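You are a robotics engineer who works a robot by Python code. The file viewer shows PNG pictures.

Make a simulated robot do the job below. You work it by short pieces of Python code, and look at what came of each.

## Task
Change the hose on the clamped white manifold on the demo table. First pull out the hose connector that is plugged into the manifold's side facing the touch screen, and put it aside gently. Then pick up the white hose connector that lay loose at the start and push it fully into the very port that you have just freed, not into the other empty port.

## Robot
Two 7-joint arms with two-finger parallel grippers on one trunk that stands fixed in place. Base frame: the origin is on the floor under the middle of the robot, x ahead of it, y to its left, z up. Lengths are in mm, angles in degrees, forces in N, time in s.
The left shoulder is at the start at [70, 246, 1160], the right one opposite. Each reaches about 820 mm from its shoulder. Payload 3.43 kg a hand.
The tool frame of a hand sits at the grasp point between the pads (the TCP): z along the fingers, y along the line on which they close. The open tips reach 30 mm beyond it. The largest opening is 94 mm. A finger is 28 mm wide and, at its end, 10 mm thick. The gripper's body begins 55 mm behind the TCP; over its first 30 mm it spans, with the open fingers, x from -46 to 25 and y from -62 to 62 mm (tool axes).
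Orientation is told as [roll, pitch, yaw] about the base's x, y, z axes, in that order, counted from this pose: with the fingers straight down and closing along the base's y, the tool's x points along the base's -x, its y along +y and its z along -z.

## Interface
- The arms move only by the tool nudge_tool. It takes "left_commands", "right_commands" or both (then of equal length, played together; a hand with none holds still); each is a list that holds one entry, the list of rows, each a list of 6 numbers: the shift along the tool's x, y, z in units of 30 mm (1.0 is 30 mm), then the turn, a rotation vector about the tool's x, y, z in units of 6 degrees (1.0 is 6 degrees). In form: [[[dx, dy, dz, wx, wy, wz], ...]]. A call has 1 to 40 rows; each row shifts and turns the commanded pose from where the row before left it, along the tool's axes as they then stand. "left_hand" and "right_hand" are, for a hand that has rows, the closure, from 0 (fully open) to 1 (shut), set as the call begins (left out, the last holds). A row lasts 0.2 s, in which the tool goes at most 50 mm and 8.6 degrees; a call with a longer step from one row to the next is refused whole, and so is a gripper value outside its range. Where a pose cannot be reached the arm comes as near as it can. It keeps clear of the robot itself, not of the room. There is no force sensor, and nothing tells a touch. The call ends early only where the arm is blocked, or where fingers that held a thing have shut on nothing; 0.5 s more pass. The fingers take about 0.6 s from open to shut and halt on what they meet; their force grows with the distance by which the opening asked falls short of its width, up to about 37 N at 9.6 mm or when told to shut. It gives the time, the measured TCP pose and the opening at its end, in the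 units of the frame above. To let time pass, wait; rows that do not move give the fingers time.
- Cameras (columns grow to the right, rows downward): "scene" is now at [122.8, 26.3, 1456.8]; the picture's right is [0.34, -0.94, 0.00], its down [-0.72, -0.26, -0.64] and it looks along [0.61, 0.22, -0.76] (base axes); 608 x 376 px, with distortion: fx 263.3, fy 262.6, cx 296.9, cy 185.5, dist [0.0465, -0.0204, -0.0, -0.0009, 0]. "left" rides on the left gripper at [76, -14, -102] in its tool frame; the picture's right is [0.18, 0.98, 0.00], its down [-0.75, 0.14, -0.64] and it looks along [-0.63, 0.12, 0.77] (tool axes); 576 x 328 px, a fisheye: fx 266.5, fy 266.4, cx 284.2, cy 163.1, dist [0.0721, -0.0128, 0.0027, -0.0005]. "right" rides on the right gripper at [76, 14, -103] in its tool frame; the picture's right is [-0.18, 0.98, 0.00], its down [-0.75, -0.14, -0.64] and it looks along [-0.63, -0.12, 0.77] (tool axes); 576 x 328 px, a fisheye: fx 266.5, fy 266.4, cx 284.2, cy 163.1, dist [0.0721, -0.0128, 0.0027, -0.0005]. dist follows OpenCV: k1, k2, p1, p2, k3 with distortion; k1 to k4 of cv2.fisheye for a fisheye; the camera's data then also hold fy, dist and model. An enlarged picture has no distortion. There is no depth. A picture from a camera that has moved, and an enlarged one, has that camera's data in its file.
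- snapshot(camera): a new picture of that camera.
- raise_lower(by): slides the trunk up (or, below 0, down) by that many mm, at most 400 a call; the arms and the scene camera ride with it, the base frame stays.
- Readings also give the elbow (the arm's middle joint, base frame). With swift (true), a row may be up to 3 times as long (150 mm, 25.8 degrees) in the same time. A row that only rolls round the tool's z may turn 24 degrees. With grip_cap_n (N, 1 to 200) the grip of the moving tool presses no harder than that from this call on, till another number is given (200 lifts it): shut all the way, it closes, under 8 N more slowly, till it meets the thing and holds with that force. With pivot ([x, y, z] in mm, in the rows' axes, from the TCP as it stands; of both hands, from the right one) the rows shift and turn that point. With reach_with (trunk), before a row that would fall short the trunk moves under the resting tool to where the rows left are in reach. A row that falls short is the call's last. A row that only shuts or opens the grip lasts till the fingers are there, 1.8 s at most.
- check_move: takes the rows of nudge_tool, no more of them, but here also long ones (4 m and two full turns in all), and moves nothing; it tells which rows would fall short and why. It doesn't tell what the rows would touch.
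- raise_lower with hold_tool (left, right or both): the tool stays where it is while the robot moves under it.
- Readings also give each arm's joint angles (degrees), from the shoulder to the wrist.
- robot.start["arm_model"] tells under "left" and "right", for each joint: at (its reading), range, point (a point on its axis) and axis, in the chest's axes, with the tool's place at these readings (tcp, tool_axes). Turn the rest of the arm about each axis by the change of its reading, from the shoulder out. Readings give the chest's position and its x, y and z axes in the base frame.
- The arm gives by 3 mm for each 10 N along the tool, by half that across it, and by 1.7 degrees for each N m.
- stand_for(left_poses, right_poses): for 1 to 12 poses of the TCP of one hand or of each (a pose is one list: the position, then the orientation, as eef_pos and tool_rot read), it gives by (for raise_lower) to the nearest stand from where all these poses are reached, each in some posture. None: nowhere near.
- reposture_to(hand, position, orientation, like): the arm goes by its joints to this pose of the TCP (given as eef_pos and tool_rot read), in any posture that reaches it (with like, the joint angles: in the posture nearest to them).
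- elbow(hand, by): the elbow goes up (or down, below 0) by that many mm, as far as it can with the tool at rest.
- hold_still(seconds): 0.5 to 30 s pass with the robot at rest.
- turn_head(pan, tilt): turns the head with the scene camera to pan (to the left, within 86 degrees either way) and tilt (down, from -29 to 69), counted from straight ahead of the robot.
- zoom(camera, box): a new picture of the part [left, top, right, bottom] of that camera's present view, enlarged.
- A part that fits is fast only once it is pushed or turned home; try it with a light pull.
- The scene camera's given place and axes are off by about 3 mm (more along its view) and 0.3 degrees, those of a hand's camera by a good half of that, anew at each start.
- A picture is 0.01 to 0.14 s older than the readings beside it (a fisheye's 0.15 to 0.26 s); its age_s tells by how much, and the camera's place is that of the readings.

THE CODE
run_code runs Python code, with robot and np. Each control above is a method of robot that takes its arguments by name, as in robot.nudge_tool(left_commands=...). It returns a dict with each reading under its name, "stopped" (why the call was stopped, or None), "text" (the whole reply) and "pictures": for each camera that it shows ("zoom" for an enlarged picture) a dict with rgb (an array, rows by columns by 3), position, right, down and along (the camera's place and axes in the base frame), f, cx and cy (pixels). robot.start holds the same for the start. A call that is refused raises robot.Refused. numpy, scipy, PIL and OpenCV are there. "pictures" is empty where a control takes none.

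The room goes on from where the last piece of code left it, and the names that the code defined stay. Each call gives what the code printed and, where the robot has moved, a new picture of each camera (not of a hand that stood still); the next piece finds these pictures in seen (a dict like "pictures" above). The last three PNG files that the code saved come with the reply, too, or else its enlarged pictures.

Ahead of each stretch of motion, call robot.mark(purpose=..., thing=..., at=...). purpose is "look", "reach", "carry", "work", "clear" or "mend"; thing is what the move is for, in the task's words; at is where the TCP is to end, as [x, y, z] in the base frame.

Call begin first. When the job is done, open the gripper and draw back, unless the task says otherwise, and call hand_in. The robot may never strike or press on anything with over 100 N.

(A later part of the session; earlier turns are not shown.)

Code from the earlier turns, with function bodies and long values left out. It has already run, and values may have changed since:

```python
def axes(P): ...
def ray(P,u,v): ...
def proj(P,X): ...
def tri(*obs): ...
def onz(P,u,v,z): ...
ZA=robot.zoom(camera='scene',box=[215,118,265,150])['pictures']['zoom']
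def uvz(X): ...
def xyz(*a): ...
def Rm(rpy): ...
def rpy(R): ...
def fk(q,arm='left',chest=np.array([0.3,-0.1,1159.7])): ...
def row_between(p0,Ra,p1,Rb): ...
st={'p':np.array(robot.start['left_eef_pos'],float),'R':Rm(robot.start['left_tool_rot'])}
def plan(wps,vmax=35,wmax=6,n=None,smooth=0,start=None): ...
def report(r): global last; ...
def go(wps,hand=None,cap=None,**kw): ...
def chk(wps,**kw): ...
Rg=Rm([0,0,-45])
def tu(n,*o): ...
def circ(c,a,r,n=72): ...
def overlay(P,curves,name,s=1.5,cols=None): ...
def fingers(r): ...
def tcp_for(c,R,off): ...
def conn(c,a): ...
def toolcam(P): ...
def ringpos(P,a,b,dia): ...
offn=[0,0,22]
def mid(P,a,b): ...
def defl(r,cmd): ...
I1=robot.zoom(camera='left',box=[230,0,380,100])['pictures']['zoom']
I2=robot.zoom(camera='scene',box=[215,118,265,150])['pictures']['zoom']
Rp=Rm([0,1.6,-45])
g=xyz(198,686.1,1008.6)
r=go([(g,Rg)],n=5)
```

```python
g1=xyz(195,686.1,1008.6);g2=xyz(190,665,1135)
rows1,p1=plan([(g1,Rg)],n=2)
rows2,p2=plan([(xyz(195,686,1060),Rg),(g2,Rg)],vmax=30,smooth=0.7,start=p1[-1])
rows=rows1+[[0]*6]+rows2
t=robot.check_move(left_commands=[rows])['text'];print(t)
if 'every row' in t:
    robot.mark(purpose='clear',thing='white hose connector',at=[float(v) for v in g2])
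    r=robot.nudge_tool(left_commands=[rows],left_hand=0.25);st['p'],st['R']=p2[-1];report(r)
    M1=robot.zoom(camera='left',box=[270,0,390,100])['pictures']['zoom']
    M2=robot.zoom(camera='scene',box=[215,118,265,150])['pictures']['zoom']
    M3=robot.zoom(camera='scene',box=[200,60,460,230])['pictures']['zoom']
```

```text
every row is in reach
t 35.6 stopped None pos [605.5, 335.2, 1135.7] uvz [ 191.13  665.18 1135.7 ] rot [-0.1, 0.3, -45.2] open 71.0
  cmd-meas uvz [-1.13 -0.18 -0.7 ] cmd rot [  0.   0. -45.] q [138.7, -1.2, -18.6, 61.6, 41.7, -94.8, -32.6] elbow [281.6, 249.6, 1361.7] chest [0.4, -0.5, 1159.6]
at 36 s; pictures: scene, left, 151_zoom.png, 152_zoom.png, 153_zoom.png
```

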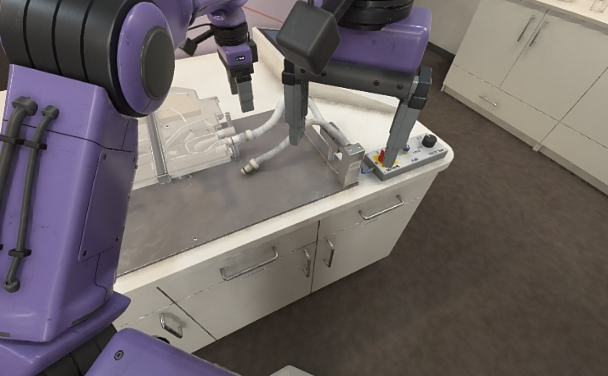

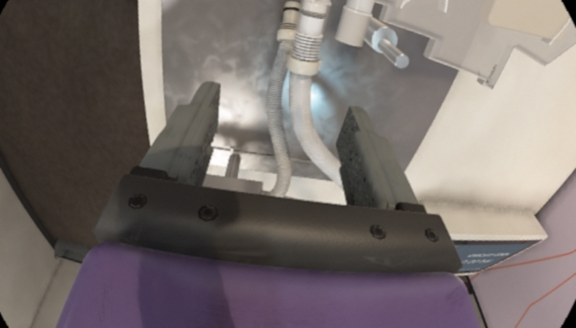

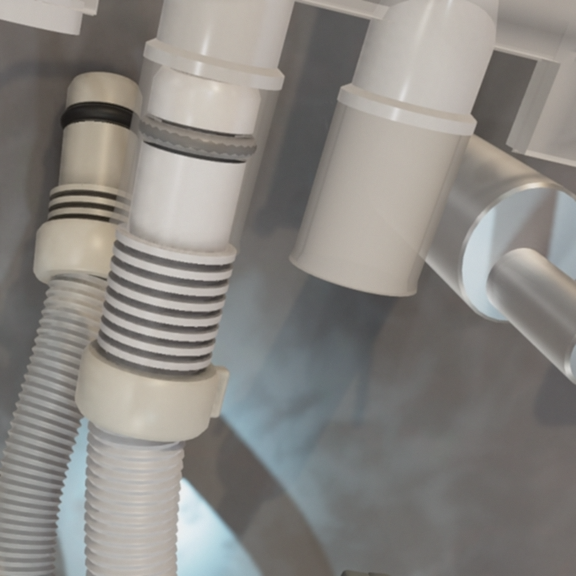

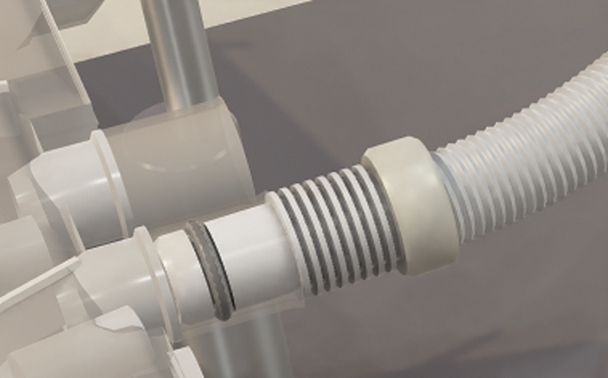

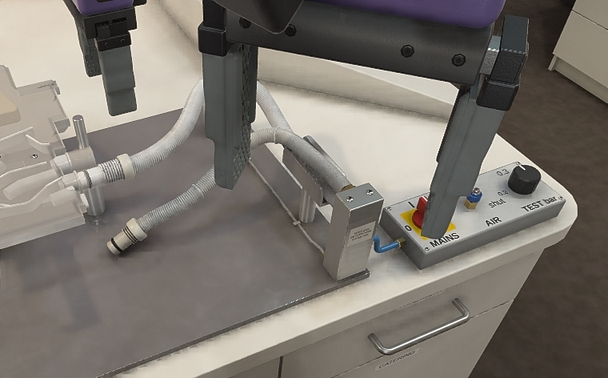

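```python
N1=robot.zoom(camera='left',box=[445,225,545,290])['pictures']['zoom']
N2=robot.zoom(camera='scene',box=[215,118,265,150])['pictures']['zoom']
print('old O-ring to flange',uvz(onz(ZA,217,265,986)-onz(ZA,163,280,986)),'new',uvz(onz(M2,209,270,986)-onz(M2,159,286,986)))
```

```text
old O-ring to flange [12.77 -0.17  0.  ] new [12.01  0.55  0.  ]
at 36 s; pictures: 155_zoom.png, 156_zoom.png
```

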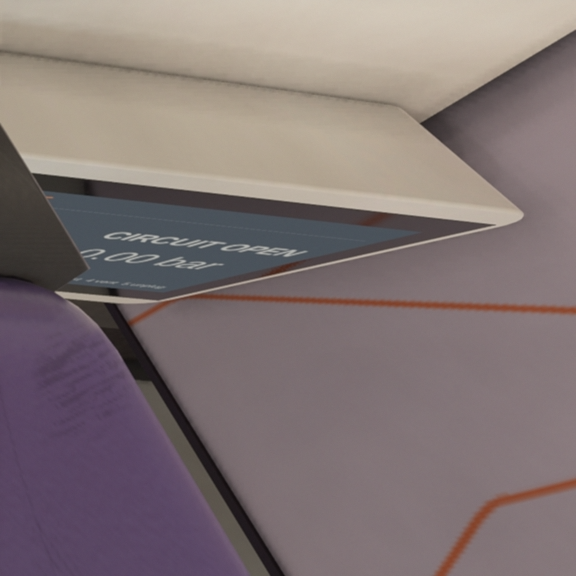

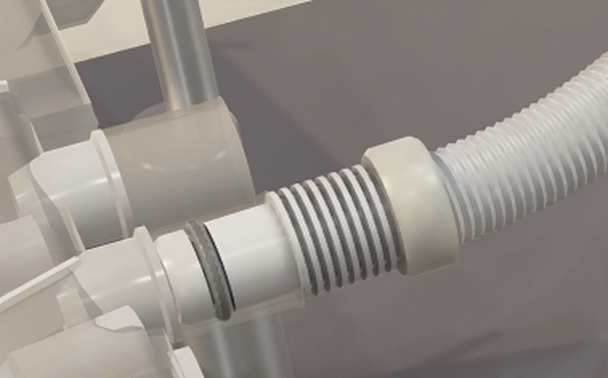

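Request:
hand_in()

```text
Handed in.
```

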